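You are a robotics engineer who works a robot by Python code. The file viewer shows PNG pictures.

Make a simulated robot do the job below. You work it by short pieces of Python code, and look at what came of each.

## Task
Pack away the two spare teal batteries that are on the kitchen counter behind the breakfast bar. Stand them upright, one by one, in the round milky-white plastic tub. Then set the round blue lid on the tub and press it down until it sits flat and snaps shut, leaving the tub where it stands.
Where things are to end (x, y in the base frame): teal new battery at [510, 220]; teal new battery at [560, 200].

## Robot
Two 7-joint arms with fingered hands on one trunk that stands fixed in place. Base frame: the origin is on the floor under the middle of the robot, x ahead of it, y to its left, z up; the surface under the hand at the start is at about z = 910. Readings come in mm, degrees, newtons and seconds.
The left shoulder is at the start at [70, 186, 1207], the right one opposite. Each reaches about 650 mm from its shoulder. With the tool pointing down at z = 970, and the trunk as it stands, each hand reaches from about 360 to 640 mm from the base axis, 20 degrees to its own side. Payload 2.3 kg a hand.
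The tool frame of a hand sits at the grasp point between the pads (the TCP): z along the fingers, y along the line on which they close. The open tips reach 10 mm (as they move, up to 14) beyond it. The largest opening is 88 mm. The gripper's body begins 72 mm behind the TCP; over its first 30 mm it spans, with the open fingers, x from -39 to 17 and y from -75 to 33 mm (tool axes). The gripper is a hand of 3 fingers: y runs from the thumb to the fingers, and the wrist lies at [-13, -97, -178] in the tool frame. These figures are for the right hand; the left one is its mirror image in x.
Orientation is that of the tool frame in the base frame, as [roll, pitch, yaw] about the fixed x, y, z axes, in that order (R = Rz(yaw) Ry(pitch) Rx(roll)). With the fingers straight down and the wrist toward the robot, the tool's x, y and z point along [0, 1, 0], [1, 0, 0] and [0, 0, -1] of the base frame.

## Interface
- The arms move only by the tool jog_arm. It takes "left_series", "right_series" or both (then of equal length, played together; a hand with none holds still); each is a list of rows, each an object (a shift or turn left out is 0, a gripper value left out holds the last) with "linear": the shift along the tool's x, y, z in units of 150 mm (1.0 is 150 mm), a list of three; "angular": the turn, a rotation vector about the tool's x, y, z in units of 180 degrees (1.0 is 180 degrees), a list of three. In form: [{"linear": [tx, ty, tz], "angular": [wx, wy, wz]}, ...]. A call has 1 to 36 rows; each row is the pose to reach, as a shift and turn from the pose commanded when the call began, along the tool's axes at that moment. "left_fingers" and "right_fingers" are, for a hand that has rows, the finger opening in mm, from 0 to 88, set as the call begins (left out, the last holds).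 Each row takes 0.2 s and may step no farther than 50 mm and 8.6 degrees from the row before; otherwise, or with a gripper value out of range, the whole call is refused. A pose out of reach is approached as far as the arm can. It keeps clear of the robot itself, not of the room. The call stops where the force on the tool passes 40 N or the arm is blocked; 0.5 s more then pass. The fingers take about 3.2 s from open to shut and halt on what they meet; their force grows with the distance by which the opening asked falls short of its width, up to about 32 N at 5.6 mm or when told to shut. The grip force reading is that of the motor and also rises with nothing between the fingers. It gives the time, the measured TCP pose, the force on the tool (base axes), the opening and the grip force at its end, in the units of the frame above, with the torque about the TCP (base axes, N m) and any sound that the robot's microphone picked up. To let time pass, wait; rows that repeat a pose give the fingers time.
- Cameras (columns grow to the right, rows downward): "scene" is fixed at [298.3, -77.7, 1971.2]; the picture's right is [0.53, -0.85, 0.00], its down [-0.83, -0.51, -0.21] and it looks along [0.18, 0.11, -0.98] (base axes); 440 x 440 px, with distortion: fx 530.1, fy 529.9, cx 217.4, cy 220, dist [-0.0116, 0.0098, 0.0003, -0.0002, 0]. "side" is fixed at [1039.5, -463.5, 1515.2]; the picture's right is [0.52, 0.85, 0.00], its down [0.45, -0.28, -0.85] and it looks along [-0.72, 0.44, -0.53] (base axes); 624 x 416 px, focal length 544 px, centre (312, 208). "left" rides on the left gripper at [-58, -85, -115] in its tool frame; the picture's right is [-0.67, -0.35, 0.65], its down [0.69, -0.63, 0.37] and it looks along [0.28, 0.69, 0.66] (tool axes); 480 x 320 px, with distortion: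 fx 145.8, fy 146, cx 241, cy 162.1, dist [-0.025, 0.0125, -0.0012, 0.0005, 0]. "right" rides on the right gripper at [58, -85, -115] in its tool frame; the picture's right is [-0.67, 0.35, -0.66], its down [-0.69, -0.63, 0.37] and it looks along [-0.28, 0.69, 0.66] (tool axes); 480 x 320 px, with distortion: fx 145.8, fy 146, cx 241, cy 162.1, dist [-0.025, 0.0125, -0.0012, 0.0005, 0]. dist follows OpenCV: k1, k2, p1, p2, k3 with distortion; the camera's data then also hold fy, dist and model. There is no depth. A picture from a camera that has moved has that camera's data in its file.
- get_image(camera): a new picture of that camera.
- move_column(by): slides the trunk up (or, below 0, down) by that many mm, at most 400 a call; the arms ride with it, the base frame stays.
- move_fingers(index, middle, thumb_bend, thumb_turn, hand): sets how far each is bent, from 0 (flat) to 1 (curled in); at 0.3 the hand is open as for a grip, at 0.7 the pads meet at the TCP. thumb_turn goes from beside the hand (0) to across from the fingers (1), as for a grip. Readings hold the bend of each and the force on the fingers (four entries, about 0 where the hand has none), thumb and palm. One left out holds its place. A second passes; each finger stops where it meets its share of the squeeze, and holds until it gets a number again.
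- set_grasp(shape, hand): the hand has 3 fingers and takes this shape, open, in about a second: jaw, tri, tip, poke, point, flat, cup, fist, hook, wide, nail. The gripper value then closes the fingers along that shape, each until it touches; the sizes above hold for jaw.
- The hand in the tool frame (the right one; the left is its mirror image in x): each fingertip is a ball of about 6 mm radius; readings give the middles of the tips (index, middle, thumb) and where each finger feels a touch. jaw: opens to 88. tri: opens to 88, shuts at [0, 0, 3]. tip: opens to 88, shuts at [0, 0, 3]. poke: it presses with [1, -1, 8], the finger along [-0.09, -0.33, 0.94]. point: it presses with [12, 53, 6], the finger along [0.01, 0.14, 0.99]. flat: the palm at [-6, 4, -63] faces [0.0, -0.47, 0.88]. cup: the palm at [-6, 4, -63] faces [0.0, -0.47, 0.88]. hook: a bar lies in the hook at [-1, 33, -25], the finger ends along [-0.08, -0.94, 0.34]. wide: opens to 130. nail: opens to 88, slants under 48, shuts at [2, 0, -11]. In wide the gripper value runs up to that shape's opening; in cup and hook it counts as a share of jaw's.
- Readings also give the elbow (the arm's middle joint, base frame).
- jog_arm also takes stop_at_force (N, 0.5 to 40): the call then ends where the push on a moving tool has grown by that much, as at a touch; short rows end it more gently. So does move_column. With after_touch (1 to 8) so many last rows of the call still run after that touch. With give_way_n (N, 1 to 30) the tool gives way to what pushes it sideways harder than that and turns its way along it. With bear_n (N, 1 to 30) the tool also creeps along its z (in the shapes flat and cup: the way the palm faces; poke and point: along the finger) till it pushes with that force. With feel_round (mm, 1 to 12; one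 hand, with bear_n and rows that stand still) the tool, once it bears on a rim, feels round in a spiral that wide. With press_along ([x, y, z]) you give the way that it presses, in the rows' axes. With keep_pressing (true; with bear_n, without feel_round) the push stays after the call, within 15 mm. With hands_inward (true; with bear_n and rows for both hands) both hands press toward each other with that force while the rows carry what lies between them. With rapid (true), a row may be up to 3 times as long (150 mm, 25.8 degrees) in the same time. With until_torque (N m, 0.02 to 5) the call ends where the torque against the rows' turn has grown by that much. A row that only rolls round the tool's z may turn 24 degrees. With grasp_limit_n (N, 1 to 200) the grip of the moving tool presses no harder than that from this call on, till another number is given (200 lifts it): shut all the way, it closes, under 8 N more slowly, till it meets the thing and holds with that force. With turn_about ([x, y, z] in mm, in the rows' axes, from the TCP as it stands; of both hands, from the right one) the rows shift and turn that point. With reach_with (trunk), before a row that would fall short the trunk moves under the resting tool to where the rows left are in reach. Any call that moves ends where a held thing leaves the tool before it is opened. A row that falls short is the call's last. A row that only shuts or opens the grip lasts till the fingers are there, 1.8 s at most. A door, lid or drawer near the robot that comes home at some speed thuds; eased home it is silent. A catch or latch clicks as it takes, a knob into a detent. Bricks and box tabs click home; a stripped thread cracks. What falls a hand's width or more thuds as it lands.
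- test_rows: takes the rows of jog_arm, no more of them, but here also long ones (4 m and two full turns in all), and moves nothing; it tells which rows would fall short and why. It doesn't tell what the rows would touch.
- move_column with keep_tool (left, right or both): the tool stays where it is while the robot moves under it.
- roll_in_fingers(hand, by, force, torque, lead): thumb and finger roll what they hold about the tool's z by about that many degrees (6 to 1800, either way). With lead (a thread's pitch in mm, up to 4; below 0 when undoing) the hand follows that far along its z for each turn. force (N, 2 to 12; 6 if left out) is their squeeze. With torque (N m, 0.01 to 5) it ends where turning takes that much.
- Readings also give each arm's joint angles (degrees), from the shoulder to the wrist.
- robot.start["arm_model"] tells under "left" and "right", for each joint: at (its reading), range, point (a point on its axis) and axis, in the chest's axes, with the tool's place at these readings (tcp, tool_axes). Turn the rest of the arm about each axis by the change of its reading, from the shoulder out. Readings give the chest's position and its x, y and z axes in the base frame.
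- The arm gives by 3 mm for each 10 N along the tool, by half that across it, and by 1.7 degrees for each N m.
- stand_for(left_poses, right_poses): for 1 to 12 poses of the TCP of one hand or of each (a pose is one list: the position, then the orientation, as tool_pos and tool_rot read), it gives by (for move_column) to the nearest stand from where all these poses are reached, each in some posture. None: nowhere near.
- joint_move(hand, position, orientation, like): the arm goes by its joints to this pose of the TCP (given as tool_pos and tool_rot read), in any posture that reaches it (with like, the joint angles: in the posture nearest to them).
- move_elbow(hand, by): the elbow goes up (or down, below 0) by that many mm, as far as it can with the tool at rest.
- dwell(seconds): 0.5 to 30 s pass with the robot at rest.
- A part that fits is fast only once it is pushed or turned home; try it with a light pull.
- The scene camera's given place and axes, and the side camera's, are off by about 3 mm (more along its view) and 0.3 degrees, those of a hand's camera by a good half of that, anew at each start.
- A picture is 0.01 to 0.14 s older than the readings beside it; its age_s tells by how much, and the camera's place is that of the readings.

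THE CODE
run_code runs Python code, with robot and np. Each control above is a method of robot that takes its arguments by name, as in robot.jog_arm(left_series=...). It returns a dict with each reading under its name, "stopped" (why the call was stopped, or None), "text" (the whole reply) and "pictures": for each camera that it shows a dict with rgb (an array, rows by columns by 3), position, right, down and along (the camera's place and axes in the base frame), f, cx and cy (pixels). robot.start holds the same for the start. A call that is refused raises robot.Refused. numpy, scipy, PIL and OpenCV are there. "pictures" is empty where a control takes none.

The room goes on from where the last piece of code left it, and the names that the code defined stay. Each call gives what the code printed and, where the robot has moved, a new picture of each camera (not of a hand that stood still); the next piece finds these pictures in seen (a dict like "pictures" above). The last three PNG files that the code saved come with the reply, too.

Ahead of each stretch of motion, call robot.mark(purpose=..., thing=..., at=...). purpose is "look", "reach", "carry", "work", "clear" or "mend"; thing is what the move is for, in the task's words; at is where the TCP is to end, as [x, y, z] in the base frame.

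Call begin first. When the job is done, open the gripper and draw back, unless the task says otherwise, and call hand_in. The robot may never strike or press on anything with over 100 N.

Request:
begin()

```text
The code runs in /workdir/runs/start0.
clock: 0.0
left_tool_pos: [369.5, 175.4, 1203.4]
left_tool_rot: [-180.0, 0.0, 90.1]
left_force: [0.1, -0.2, -0.4]
left_wrist_torque: [0.03, -0.02, -0.02]
left_grip_width: 87.6
left_grip_force: 0.1
left_shape: jaw
left_bend: [0.3, 0.3, 0.3, 0.97]
left_finger forces: [0.1, 0.1, 0.0, 0.0, 0.0, 0.1]
left_fingertips: [[-4.7, 49.1, 2.0], [8.2, 49.3, 2.4], [-0.8, -50.1, 1.1]]
left_joint angles: [163.9, 49.0, 49.9, 119.0, 106.1, 70.1, -121.2]
left_elbow: [129.9, 347.2, 1358.3]
right_tool_pos: [397.6, -111.7, 1267.2]
right_tool_rot: [-179.9, 0.0, 90.0]
right_force: [0.9, 0.9, 0.3]
right_wrist_torque: [0.01, 0.02, 0.02]
right_grip_width: 87.5
right_grip_force: 0.0
right_shape: jaw
right_bend: [0.3, 0.3, 0.3, 0.97]
right_finger forces: [0.1, 0.1, 0.1, 0.0, 0.0, 0.0]
right_fingertips: [[4.9, 48.7, 2.0], [-9.3, 49.6, 3.4], [0.1, -50.1, 0.7]]
right_joint angles: [157.8, 29.2, 59.6, 93.7, 116.4, 75.6, -126.1]
right_elbow: [161.6, -280.8, 1398.2]
trunk travel left (down, up): [-765.0, 75.0]
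chest position: [5.0, 0.6, 1206.2]
chest axes: [[1.0, 0.0, -0.0036], [0.0, 1.0, -0.0007], [0.0036, 0.0007, 1.0]]
at 0 s; pictures: scene, right, left, side
```

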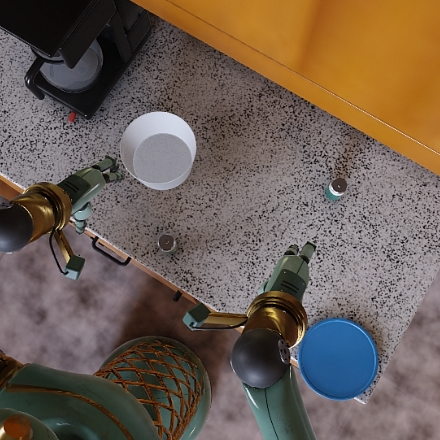

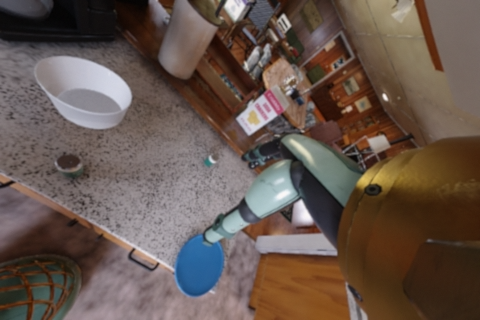

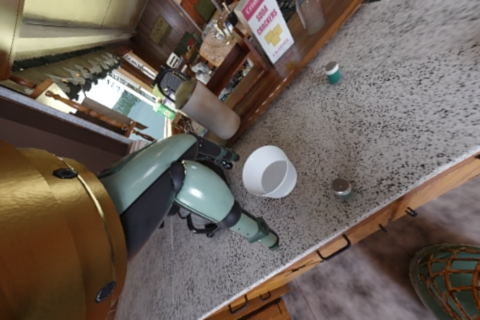

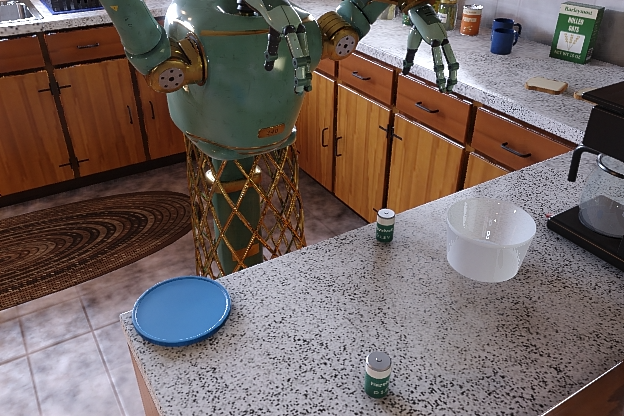

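```python
import cv2, json
from PIL import Image
S=robot.start
print(S.keys())
for k,v in S['pictures'].items():
    print(k,{a:(b if a!='rgb' else b.shape) for a,b in v.items()})
print(S['arm_model'])
def crop(pic,x0,y0,x1,y1,s,name):
    im=np.asarray(pic['rgb'])[y0:y1,x0:x1].astype(np.uint8)
    im=cv2.resize(im,None,fx=s,fy=s,interpolation=cv2.INTER_CUBIC)
    Image.fromarray(im).save(name)
P=S['pictures']
crop(P['scene'],0,0,440,440,3,'a.png')
crop(P['side'],312,170,624,416,4,'b.png')
crop(P['side'],100,250,260,370,6,'c.png')
```

```text
dict_keys(['stopped', 'text', 'clock', 'left_tool_pos', 'left_tool_rot', 'left_force', 'left_wrist_torque', 'left_grip_width', 'left_grip_force', 'left_shape', 'left_bend', 'left_finger forces', 'left_fingertips', 'left_joint angles', 'left_elbow', 'right_tool_pos', 'right_tool_rot', 'right_force', 'right_wrist_torque', 'right_grip_width', 'right_grip_force', 'right_shape', 'right_bend', 'right_finger forces', 'right_fingertips', 'right_joint angles', 'right_elbow', 'trunk travel left (down, up)', 'chest position', 'chest axes', 'pictures', 'arm_model'])
scene {'position': array([ 298.3,  -77.7, 1971.2]), 'right': array([ 0.5258, -0.8506,  0.    ]), 'down': array([-0.8324, -0.5145, -0.2061]), 'along': array([ 0.1753,  0.1084, -0.9785]), 'f': 530.1, 'cx': 217.4, 'cy': 220.0, 'fy': 529.9, 'dist': array([-0.0116,  0.0098,  0.0003, -0.0002,  0.    ]), 'model': 'radial', 'age_s': 0.1, 'rgb': (440, 440, 3)}
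right {'position': array([ 312.4,  -52.6, 1381. ]), 'right': array([ 0.3496, -0.67  ,  0.6548]), 'down': array([-0.6292, -0.6858, -0.3658]), 'along': array([ 0.6942, -0.2842, -0.6614]), 'f': 145.8, 'cx': 241.0, 'cy': 162.1, 'fy': 146.0, 'dist': array([-0.025 ,  0.0125, -0.0012,  0.0005,  0.    ]), 'model': 'radial', 'age_s': 0.083, 'rgb': (320, 480, 3)}
left {'position': array([ 284.7,  117.3, 1318.6]), 'right': array([-0.3489, -0.6709, -0.6543]), 'down': array([-0.6291,  0.6852, -0.3672]), 'along': array([ 0.6947,  0.2835, -0.661 ]), 'f': 145.8, 'cx': 241.0, 'cy': 162.1, 'fy': 146.0, 'dist': array([-0.025 ,  0.0125, -0.0012,  0.0005,  0.    ]), 'model': 'radial', 'age_s': 0.093, 'rgb': (320, 480, 3)}
side {'position': array([1039.5, -463.5, 1515.2]), 'right': array([0.5224, 0.8527, 0.    ]), 'down': array([ 0.4543, -0.2783, -0.8463]), 'along': array([-0.7216,  0.4421, -0.5328]), 'f': 544.5, 'cx': 312.0, 'cy': 208.0, 'age_s': 0.099, 'rgb': (416, 624, 3)}
{'left': {'at': [163.94, 48.97, 49.87, 118.98, 106.11, 70.13, -121.18], 'range': [[-66.0, 170.0], [-23.0, 147.0], [-147.0, 147.0], [2.0, 144.0], [-164.0, 164.0], [-115.0, 115.0], [-172.0, 172.0]], 'point': [[65.6, 131.4, 0.0], [65.6, 185.2, 0.1], [78.0, 236.9, 43.5], [124.6, 346.1, 153.4], [177.0, 301.3, 172.0], [262.2, 185.7, 175.6], [295.6, 185.8, 131.9]], 'axis': [[0.0, -1.0, -0.0007], [-0.962, -0.0002, 0.2731], [-0.1793, -0.7539, -0.632], [0.6027, 0.4236, -0.6763], [-0.5933, 0.8046, -0.0248], [0.6799, 0.5174, 0.5196], [-0.6069, -0.0006, 0.7948]], 'slides': [False, False, False, False, False, False, False], 'tcp': [360.2, 173.2, -1.6], 'tool_axes': [[0.0, 1.0, 0.0008], [1.0, 0.0, 0.0064], [0.0064, 0.0008, -1.0]]}, 'right': {'at': [157.78, 29.2, 59.62, 93.7, 116.4, 75.58, -126.07], 'range': [[-66.0, 170.0], [-23.0, 147.0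], [-147.0, 147.0], [2.0, 144.0], [-164.0, 164.0], [-115.0, 115.0], [-172.0, 172.0]], 'point': [[65.6, -133.0, -0.1], [65.6, -186.7, -0.2], [88.1, -220.3, 55.4], [154.9, -281.1, 189.5], [204.2, -238.3, 218.5], [291.0, -125.9, 239.8], [324.3, -125.8, 196.0]], 'axis': [[0.0, -1.0, -0.0007], [0.9271, 0.0002, -0.3749], [0.3272, -0.4884, 0.8089], [-0.7073, 0.4411, 0.5525], [0.6042, 0.7829, 0.1485], [-0.6432, 0.5892, -0.489], [0.6059, 0.0013, -0.7955]], 'slides': [False, False, False, False, False, False, False], 'tcp': [388.8, -112.9, 62.5], 'tool_axes': [[-0.0004, 1.0, 0.0014], [1.0, 0.0004, 0.0052], [0.0052, 0.0014, -1.0]]}}
at 0 s; pictures: a.png, b.png, c.png
```

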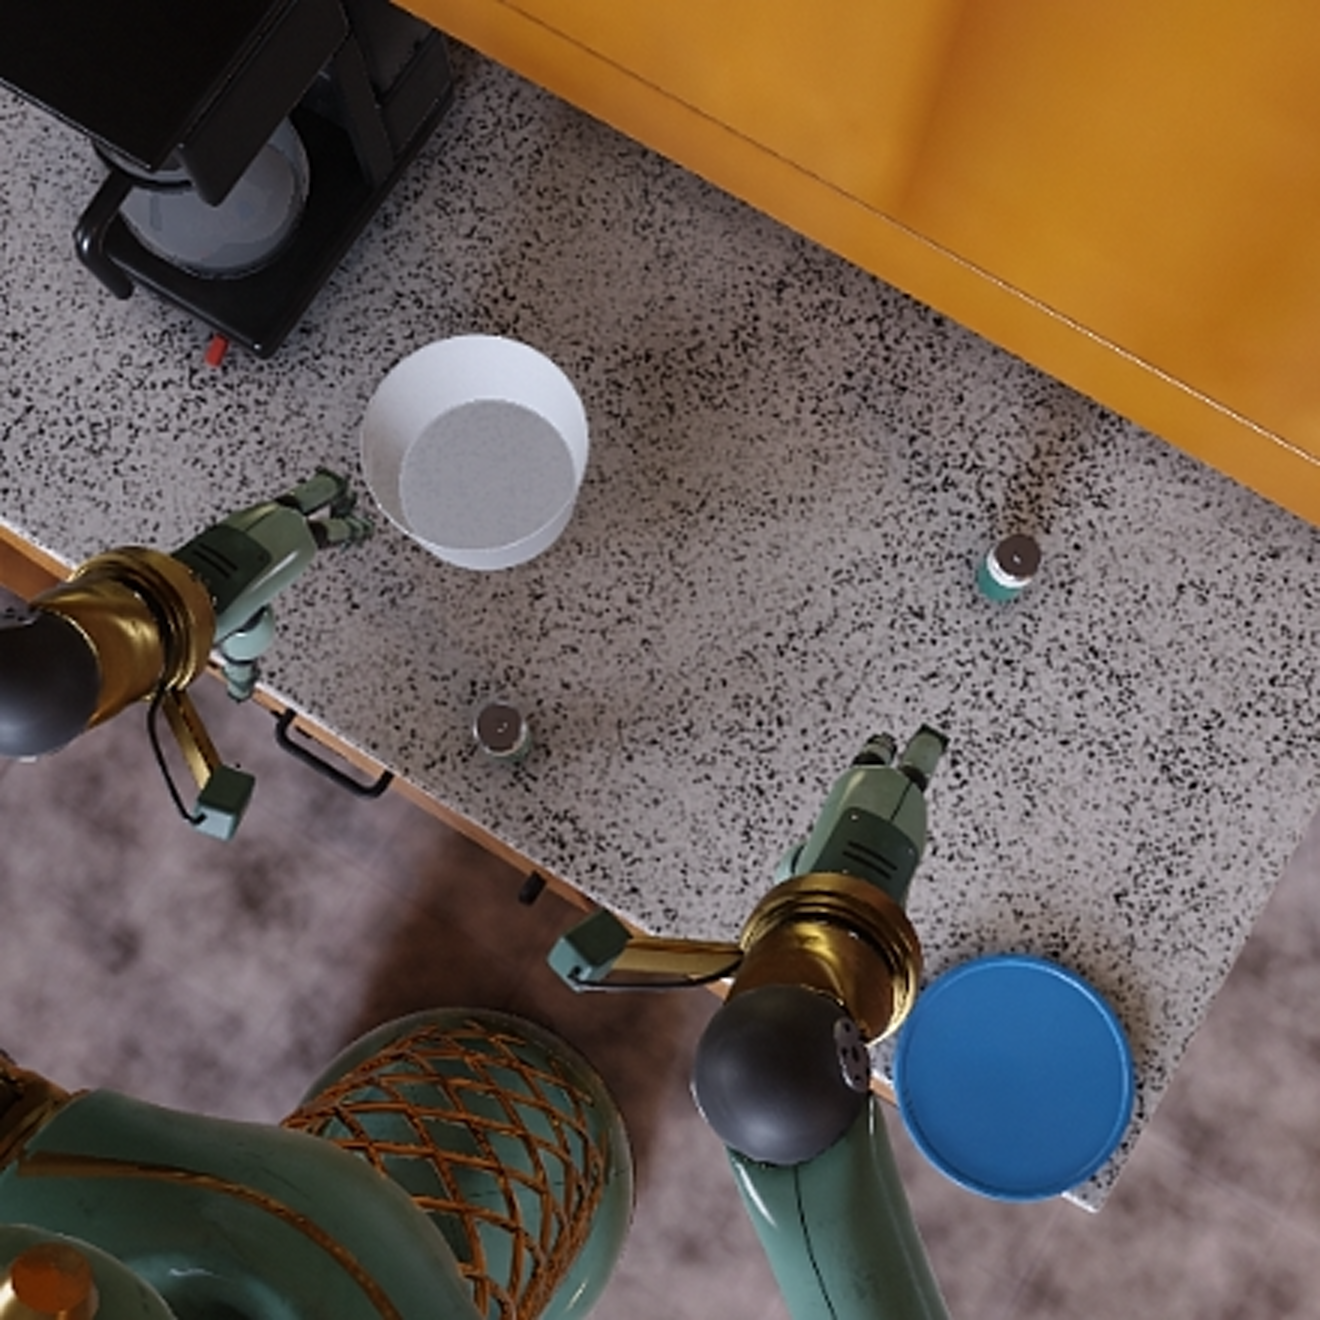

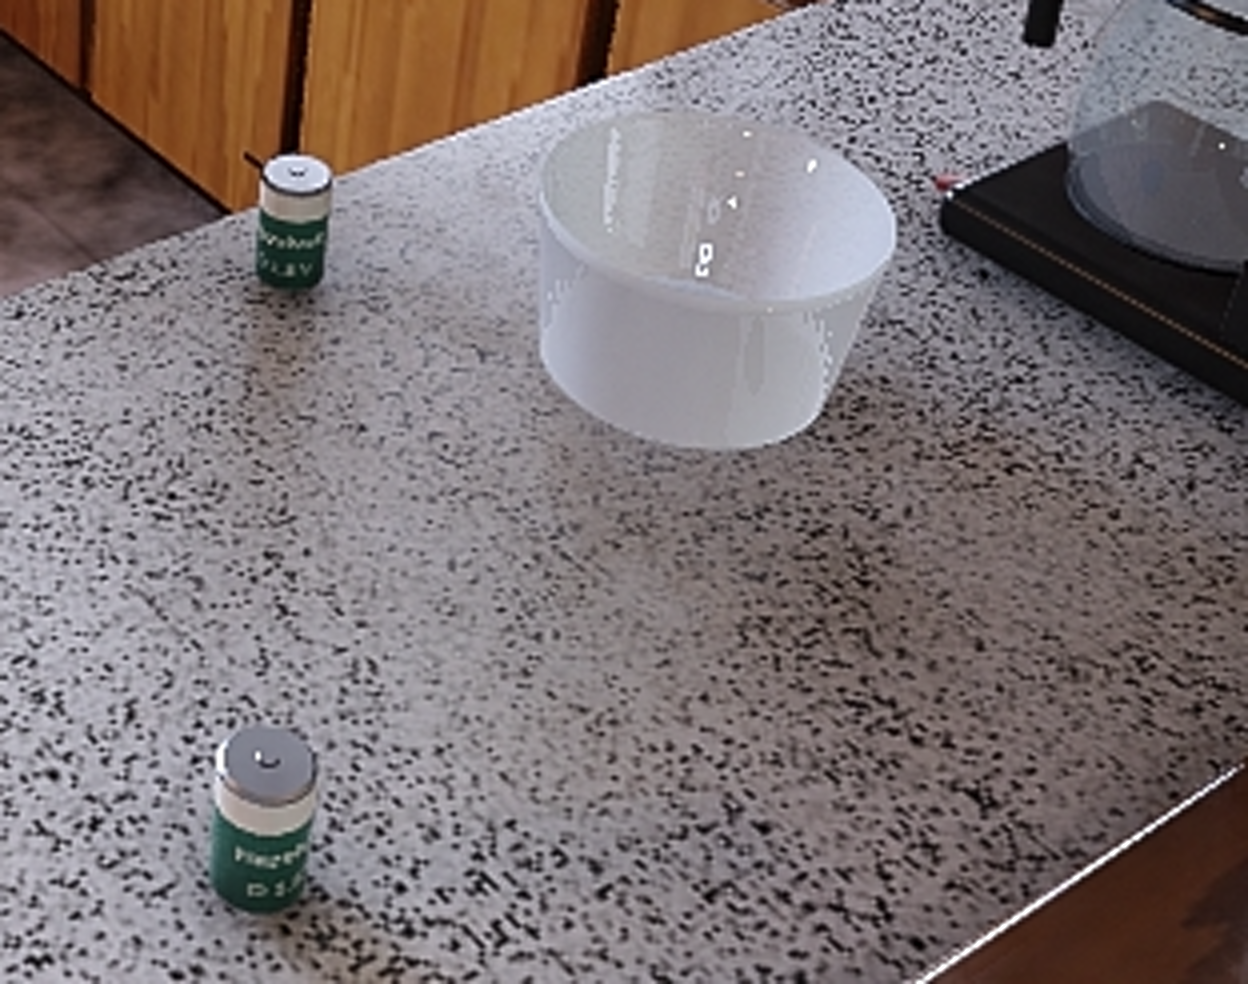

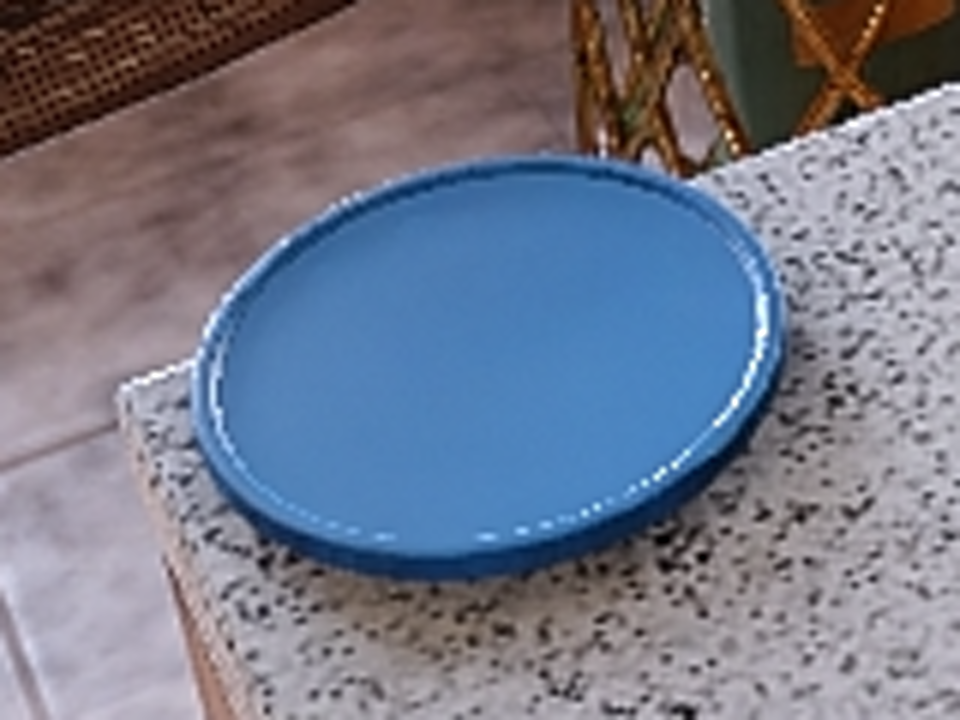

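```python
from scipy.optimize import least_squares
from scipy.spatial.transform import Rotation as Rot, Slerp
def Kd(p):
    return np.array([[p['f'],0,p['cx']],[0,p.get('fy',p['f']),p['cy']],[0,0,1]]), np.array(p.get('dist',np.zeros(5)),float)
def Rc(p): return np.array([p['right'],p['down'],p['along']],float)
def ray(p,uv):
    K,d=Kd(p)
    n=cv2.undistortPoints(np.array([[uv]],float),K,d)[0,0]
    v=Rc(p).T@np.array([n[0],n[1],1]); return np.array(p['position'],float), v/np.linalg.norm(v)
def onz(p,uv,z):
    o,v=ray(p,uv); return o+v*(z-o[2])/v[2]
def proj(p,X):
    X=np.atleast_2d(np.array(X,float)); K,d=Kd(p)
    c=(X-p['position'])@Rc(p).T
    return cv2.projectPoints(c,np.zeros(3),np.zeros(3),K,d)[0][:,0]
def tri(obs):
    A=np.zeros((3,3));b=np.zeros(3)
    for p,uv in obs:
        o,v=ray(p,uv);M=np.eye(3)-np.outer(v,v);A+=M;b+=M@o
    X=np.linalg.solve(A,b)
    return X,[np.round(proj(p,X)[0]-uv,1) for p,uv in obs]
def up(x,y,x0,y0,s): return ((x+.5)/s-.5+x0,(y+.5)/s-.5+y0)
print('bat1',tri([(P['scene'],up(501,727,0,0,3)),(P['side'],up(297,173,312,170,4))]))
print('bat2',tri([(P['scene'],up(1018,556,0,0,3)),(P['side'],up(266,759,312,170,4))]))
print('tub rim',tri([(P['scene'],up(475,442,0,0,3)),(P['side'],up(717,208,312,170,4))]))
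print('lid',tri([(P['scene'],up(1014,1076,0,0,3)),(P['side'],up(490,356,100,250,6))]))
print('corner',tri([(P['scene'],up(1098,1212,0,0,3)),(P['side'],up(120,388,100,250,6))]))
for uv in [(0,520),(400,775),(880,1078),(1098,1212),(1319,800)]: print(onz(P['scene'],up(*uv,0,0,3),910))
crop(P['scene'],100,95,220,205,10,'a.png')
crop(P['right'],0,0,480,320,3,'b.png')
crop(P['left'],0,0,480,320,3,'c.png')
```

```text
bat1 (array([390.13756937,  93.26403773, 972.73846099]), [array([-0.2, -0.3]), array([-0.4,  0.1])])
bat2 (array([ 662.46614907, -132.12228811,  970.98985671]), [array([-0.1, -0.2]), array([-0.3,  0.1])])
tub rim (array([535.68850617, 204.45576135, 997.20648826]), [array([-0.1, -0.4]), array([-0.4,  0.1])])
lid (array([ 377.12476576, -301.98420808,  916.26791463]), [array([0.1, 0.1]), array([0.2, 0. ])])
corner (array([ 332.33028848, -388.90347848,  911.60458783]), [array([-0.1, -0.1]), array([-0.1,  0. ])])
[334.76468784 479.38606876 910.        ]
[332.34765049 143.40704426 910.        ]
[ 331.02750518 -229.8907351   910.        ]
[ 332.31842259 -389.57785287  910.        ]
[ 642.25393374 -390.21479804  910.        ]
at 0 s; pictures: a.png, b.png, c.png
```

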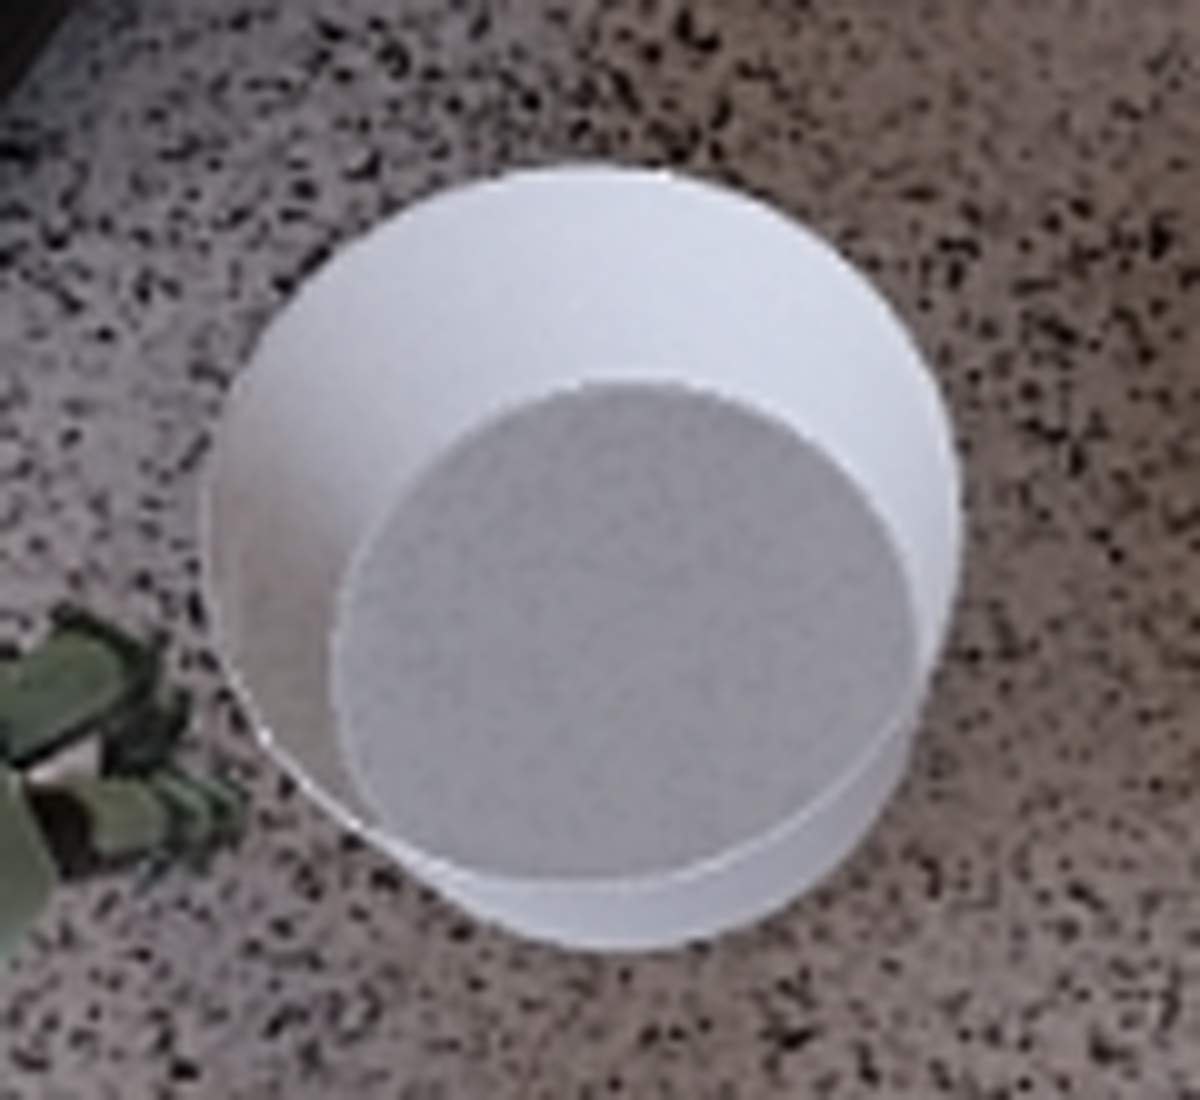

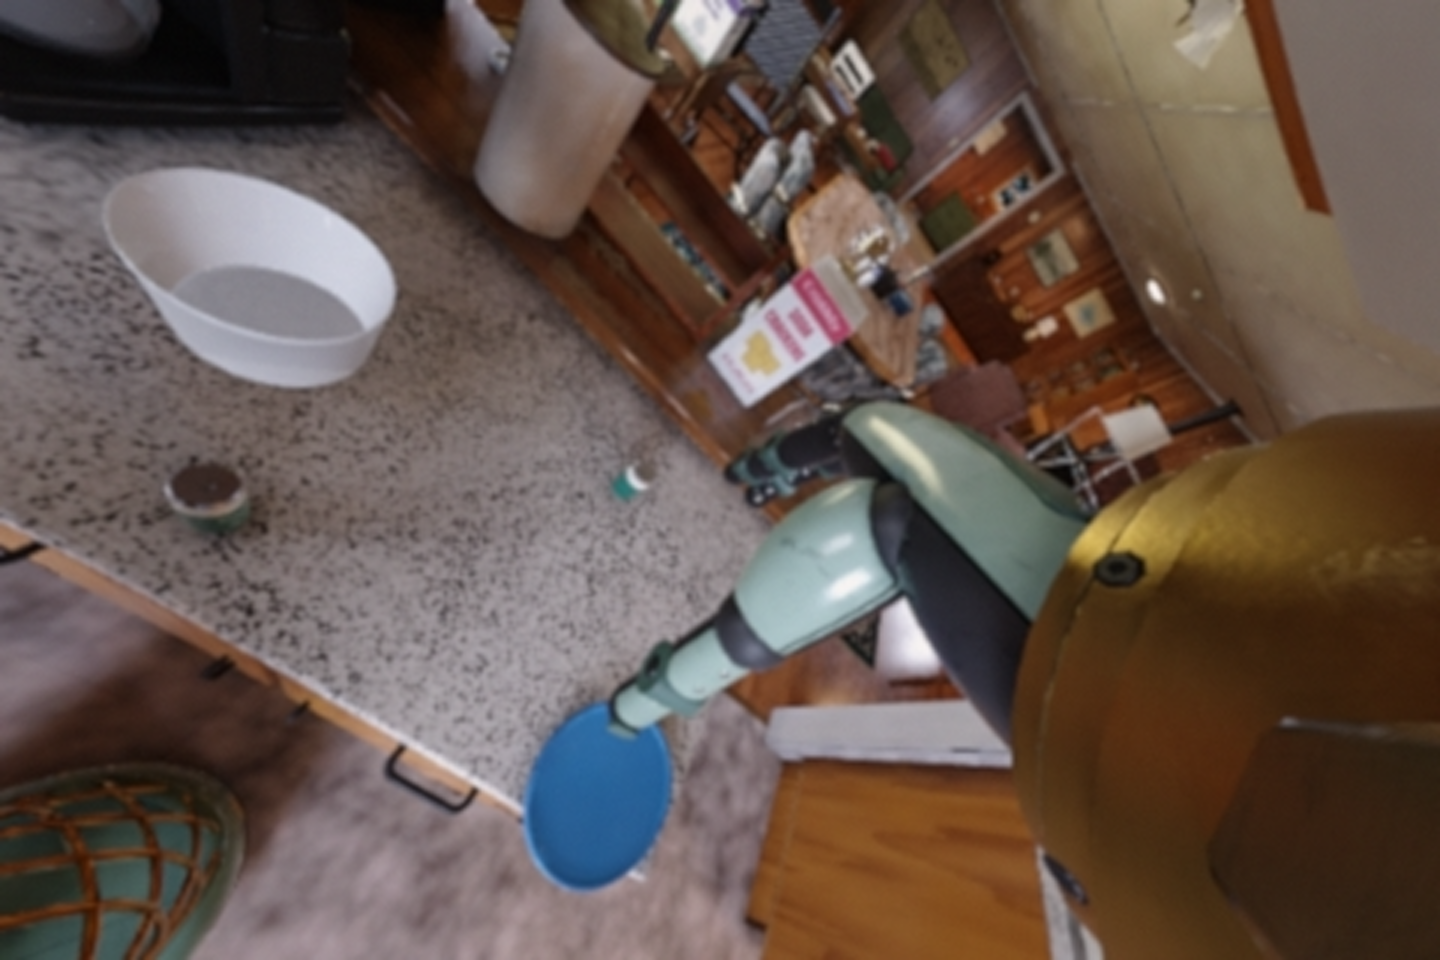

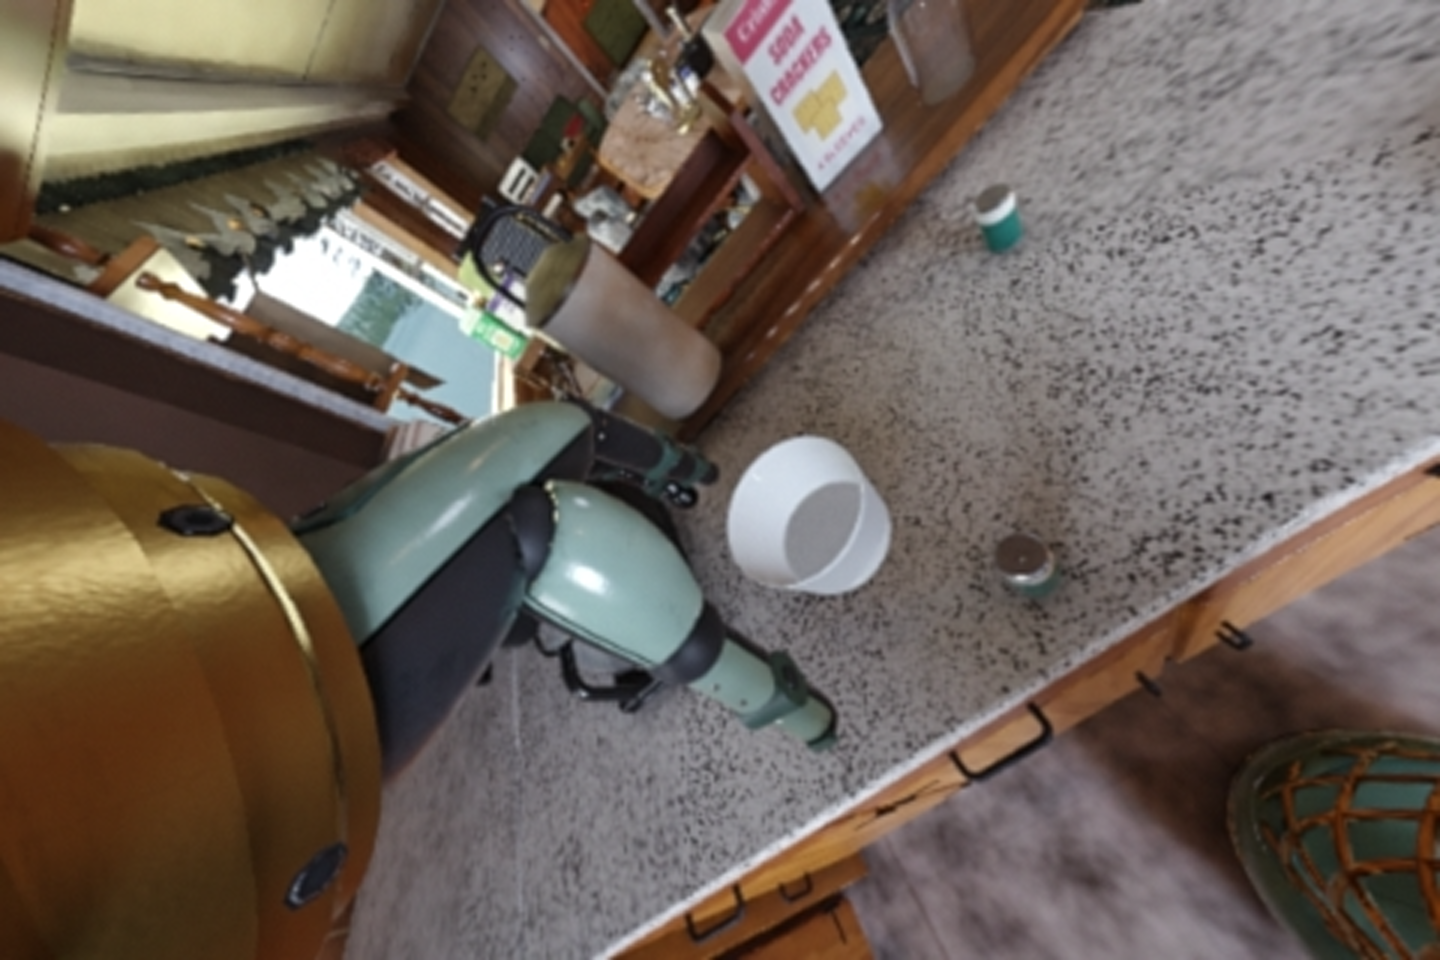

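```python
def circ(c,r,n=360,R=None):
    t=np.linspace(0,2*np.pi,n,endpoint=False)
    q=np.c_[r*np.cos(t),r*np.sin(t),0*t]
    if R is not None: q=q@R.T
    return np.array(c)+q
def dcurve(uvs,pts):
    out=[]
    a=uvs;b=np.roll(uvs,-1,0);d=b-a
    for q in pts:
        t=np.clip(((q-a)*d).sum(1)/(d*d).sum(1),0,1); e=q-(a+t[:,None]*d); n=np.linalg.norm(e,axis=1); i=n.argmin()
        out.append(n[i]*np.sign(d[i,0]*e[i,1]-d[i,1]*e[i,0]))
    return np.array(out)
def fitc(obs,x0,fixz=None):
    def f(x):
        z=x[2] if fixz is None else fixz
        return np.concatenate([dcurve(proj(p,circ([x[0],x[1],z],x[3])),np.array(pts)) for p,pts in obs])
    r=least_squares(f,x0); return np.round(r.x,1),np.round(np.sqrt(np.mean(r.fun**2)),2)
U=lambda pts,x0,y0,s:[up(a,b,x0,y0,s) for a,b in pts]
rim_sc=U([(590,165),(400,212),(270,335),(200,520),(262,740),(400,852),(570,886),(750,850),(900,722),(962,520),(900,330),(760,205)],100,95,10)
rim_si=U([(538,195),(570,138),(680,109),(790,130),(870,180),(896,235),(860,285),(760,311),(650,297),(570,250)],312,170,4)
rim_r=U([(103,210),(130,177),(190,168),(280,188),(360,235),(397,290),(375,332),(310,343),(230,325),(150,285)],0,0,3)
rim_l=U([(727,520),(750,465),(805,435),(850,455),(866,500),(850,548),(790,588),(745,570)],0,0,3)
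print('rim all',fitc([(P['scene'],rim_sc),(P['side'],rim_si),(P['right'],rim_r),(P['left'],rim_l)],[535,204,997,72]))
print('rim fixed',fitc([(P['scene'],rim_sc),(P['side'],rim_si)],[535,204,997,72]))
print('rim hands',fitc([(P['right'],rim_r),(P['left'],rim_l)],[535,204,997,72]))
b_sc=U([(630,381),(480,425),(370,540),(335,660),(365,790),(620,950),(800,890),(915,640),(850,480)],100,95,10)
b_si=U([(545,365),(600,415),(720,449),(790,436),(820,412)],312,170,4)
print('base',fitc([(P['scene'],b_sc),(P['side'],b_si)],[535,204,910,60]))
l_sc=U([(1014,953),(893,1076),(1135,1076),(1016,1201),(930,990),(1100,990),(930,1163),(1100,1165)],0,0,3)
l_si=U([(192,390),(240,280),(360,195),(530,154),(690,182),(770,260),(785,320),(740,425),(600,525),(440,557),(290,528),(215,465)],100,250,6)
print('lid',fitc([(P['scene'],l_sc),(P['side'],l_si)],[377,-302,920,76]))
print('bat1',tri([(P['left'],up(1023,552,0,0,3)),(P['right'],up(205,485,0,0,3))]))
print('bat2',tri([(P['left'],up(993,197,0,0,3)),(P['right'],up(641,470,0,0,3))]))
def over(pic,curves,x0,y0,x1,y1,s,name):
    im=np.asarray(pic['rgb'])[y0:y1,x0:x1].astype(np.uint8)
    im=np.ascontiguousarray(cv2.resize(im,None,fx=s,fy=s,interpolation=cv2.INTER_CUBIC))
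    cols=[(255,0,0),(255,255,0),(0,255,0),(255,0,255),(0,255,255)]
    for i,c in enumerate(curves):
        for u,v in proj(pic,c):
            if abs(u)<5000 and abs(v)<5000: cv2.circle(im,(int(round((u-x0+.5)*s-.5)),int(round((v-y0+.5)*s-.5))),1 if len(c)>10 else 3,cols[i%5],-1)
    Image.fromarray(im).save(name)
crop(P['side'],120,265,245,360,10,'a.png')
crop(P['scene'],280,305,395,420,10,'b.png')
crop(P['side'],500,60,624,290,5,'c.png')
```

```text
rim all (array([534.9, 204. , 998.8,  74.2]), np.float64(0.81))
rim fixed (array([534.6, 204. , 998.6,  74.3]), np.float64(0.84))
rim hands (array([536.7, 205.6, 996.5,  74.7]), np.float64(0.74))
base (array([534.9, 203.9, 914.5,  61.3]), np.float64(0.41))
lid (array([ 377.5, -300.8,  921.7,   77. ]), np.float64(0.44))
bat1 (array([390.59126601,  94.60952185, 974.06357857]), [array([0.2, 0.1]), array([ 0.2, -0.2])])
bat2 (array([ 642.49747145, -118.1685555 ,  991.16505399]), [array([ 0.1, -0. ]), array([ 0., -0.])])
at 0 s; pictures: a.png, b.png, c.png
```

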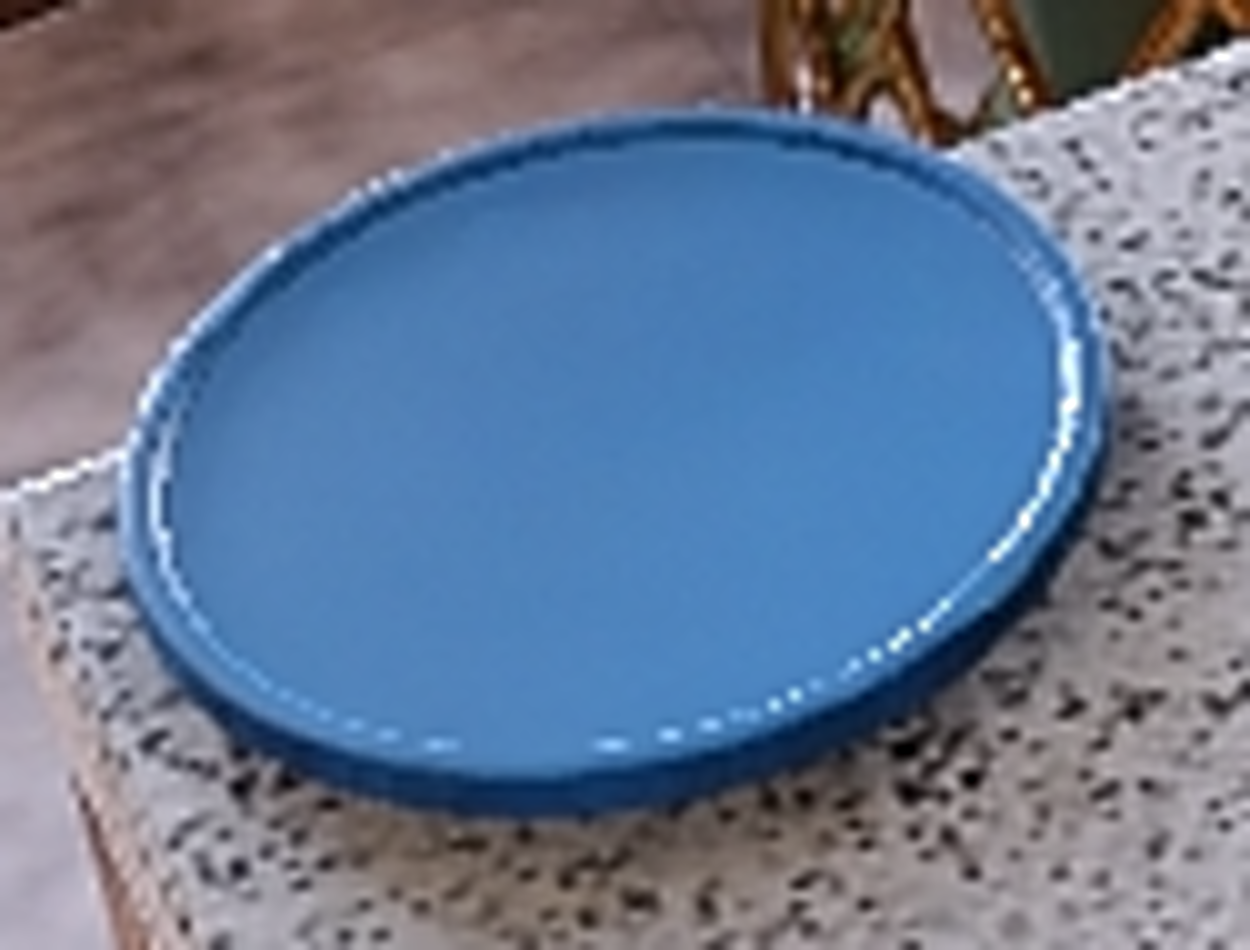

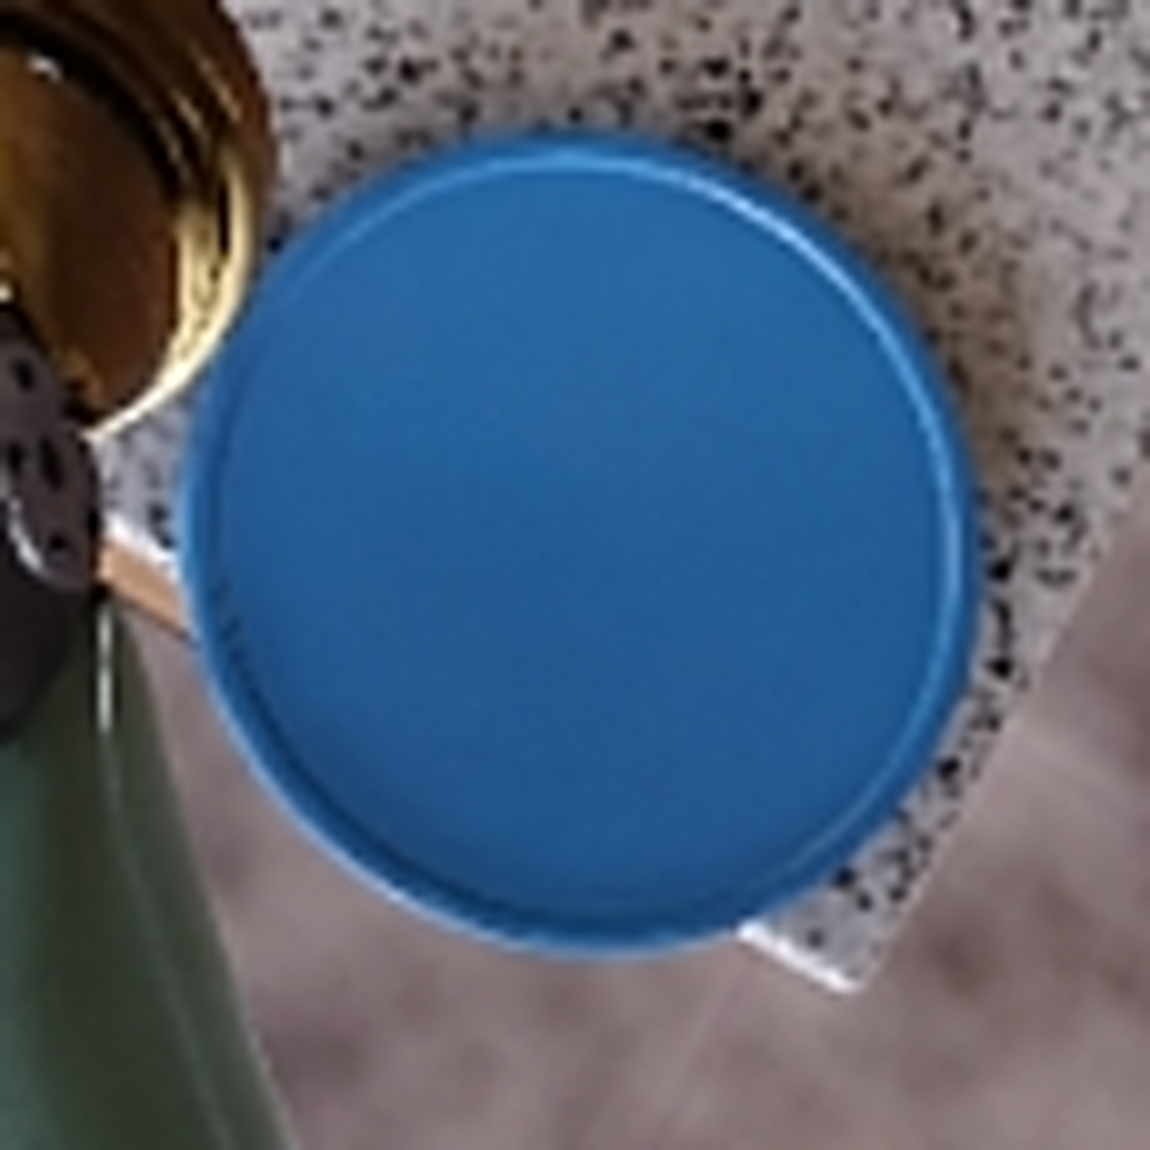

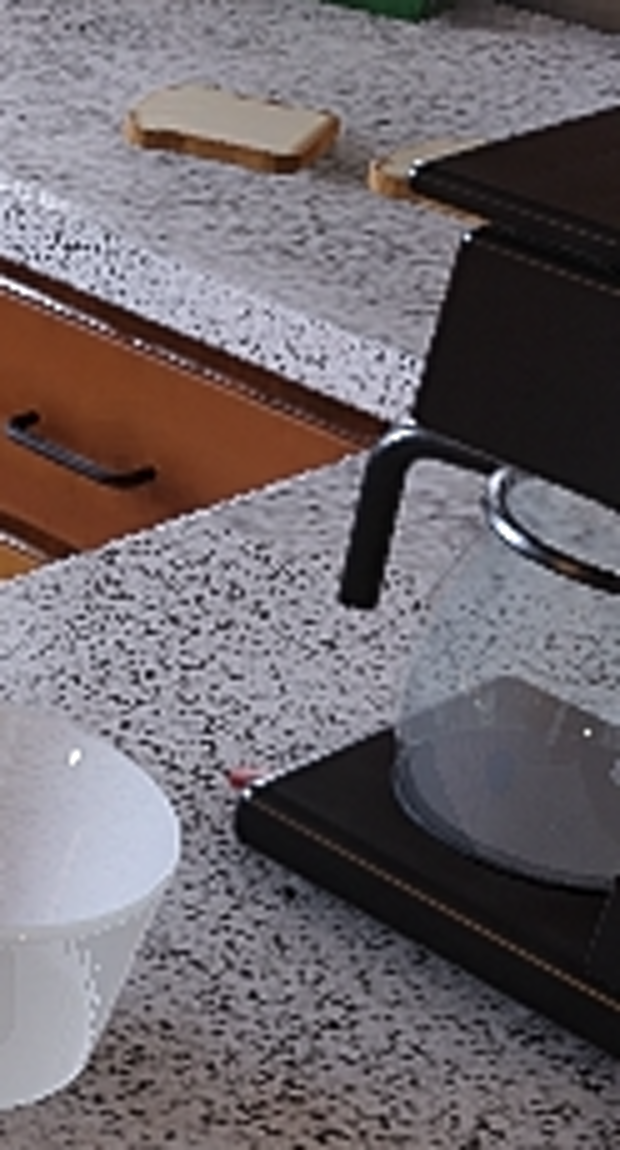

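```python
crop(P['side'],235,0,475,110,6,'a.png')
print('cm base corner',tri([(P['scene'],up(266,352,0,0,3)),(P['side'],up(243,797,500,60,5))]))
print('cm top corner',tri([(P['scene'],up(152,170,0,0,3)),(P['side'],up(414,172,500,60,5))]))
print('bar edge', [np.round(onz(P['side'],up(*q,312,170,4),z)) for q in [(920,982),(1245,765)] for z in (1000,1050,1100)])
print('bar edge L', [np.round(onz(P['left'],up(*q,0,0,3),z)) for q in [(700,440),(1085,10)] for z in (910,1000,1050,1100)])
print('bar edge R', [np.round(onz(P['right'],up(*q,0,0,3),z)) for q in [(360,105),(720,470)] for z in (910,1000,1050,1100)])
print('cab edge scene', [np.round(onz(P['scene'],up(*q,0,0,3),z)) for q in [(395,0),(1319,525)] for z in (910,1100,1500,1600,1700)])
print('cab R',[np.round(onz(P['right'],up(*q,0,0,3),z)) for q in [(1305,210),(1240,0)] for z in (1500,1600,1700)])
AM=S['arm_model']
def fk(hand,q,chest=None,full=False):
    m=AM[hand]; Rm=np.eye(3); t=np.zeros(3); pts=[]
    for i in range(7):
        p=np.array(m['point'][i]); a=np.array(m['axis'][i]); a=a/np.linalg.norm(a)
        pts.append(Rm@p+t)
        Ri=Rot.from_rotvec(a*np.radians(q[i]-m['at'][i])).as_matrix()
        t=t+Rm@(p-Ri@p); Rm=Rm@Ri
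    c=np.array(S['chest position'] if chest is None else chest); A=np.array(S['chest axes']).T
    pos=c+A@(Rm@np.array(m['tcp'])+t); Rt=A@Rm@np.array(m['tool_axes']).T
    return (pos,Rt,[c+A@p for p in pts]) if full else (pos,Rt)
print(fk('right',S['right_joint angles'],full=True))
```

```text
cm base corner (array([529.41322002, 381.1203625 , 938.14408248]), [array([-0.2, -0.6]), array([-0.7,  0.2])])
cm top corner (array([ 527.8223694 ,  382.39102223, 1188.51721351]), [array([-0.3, -0.9]), array([-0.9,  0.4])])
bar edge [array([ 842.,  -44., 1000.]), array([ 861.,  -85., 1050.]), array([ 880., -125., 1100.]), array([ 842.,  105., 1000.]), array([ 861.,   50., 1050.]), array([ 880.,   -5., 1100.])]
bar edge L [array([830., 289., 910.]), array([ 710.,  251., 1000.]), array([ 643.,  230., 1050.]), array([ 577.,  209., 1100.]), array([ 841., -400.,  910.]), array([ 719., -286., 1000.]), array([ 651., -223., 1050.]), array([ 582., -160., 1100.])]
bar edge R [array([817., 414., 910.]), array([ 720.,  325., 1000.]), array([ 667.,  275., 1050.]), array([ 613.,  226., 1100.]), array([ 829., -234.,  910.]), array([ 730., -199., 1000.]), array([ 675., -180., 1050.]), array([ 620., -161., 1100.])]
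cab edge scene [array([817., 471., 910.]), array([ 724.,  372., 1100.]), array([ 529.,  166., 1500.]), array([ 480.,  114., 1600.]), array([ 431.,   62., 1700.]), array([ 814., -303.,  910.]), array([ 722., -263., 1100.]), array([ 527., -178., 1500.]), array([ 479., -157., 1600.]), array([ 430., -135., 1700.])]
cab R [array([ 740., -256., 1500.]), array([1099., -427., 1600.]), array([1458., -598., 1700.]), array([ 743., -128., 1500.]), array([1104., -191., 1600.]), array([1466., -255., 1700.])]
(array([ 393.99520391, -112.41240193, 1267.40179629]), array([[-3.60470907e-04,  1.00001878e+00,  1.57345607e-03],
       [ 1.00000124e+00,  3.70201307e-04,  4.39084793e-05],
       [ 4.54170725e-05,  1.57291108e-03, -1.00001999e+00]]), [array([  70.59964, -132.40007, 1205.95694]), array([  70.59930179, -186.10014   , 1205.89452993]), array([  93.28007241, -219.66122   , 1261.44497042]), array([ 160.52176703, -280.37089978, 1395.36606785]), array([ 209.93309743, -237.56122081, 1424.16252886]), array([ 296.83774832, -125.16841371, 1445.07395501]), array([ 329.9789157 , -125.12900395, 1401.15309826])])
at 0 s; pictures: a.png
```

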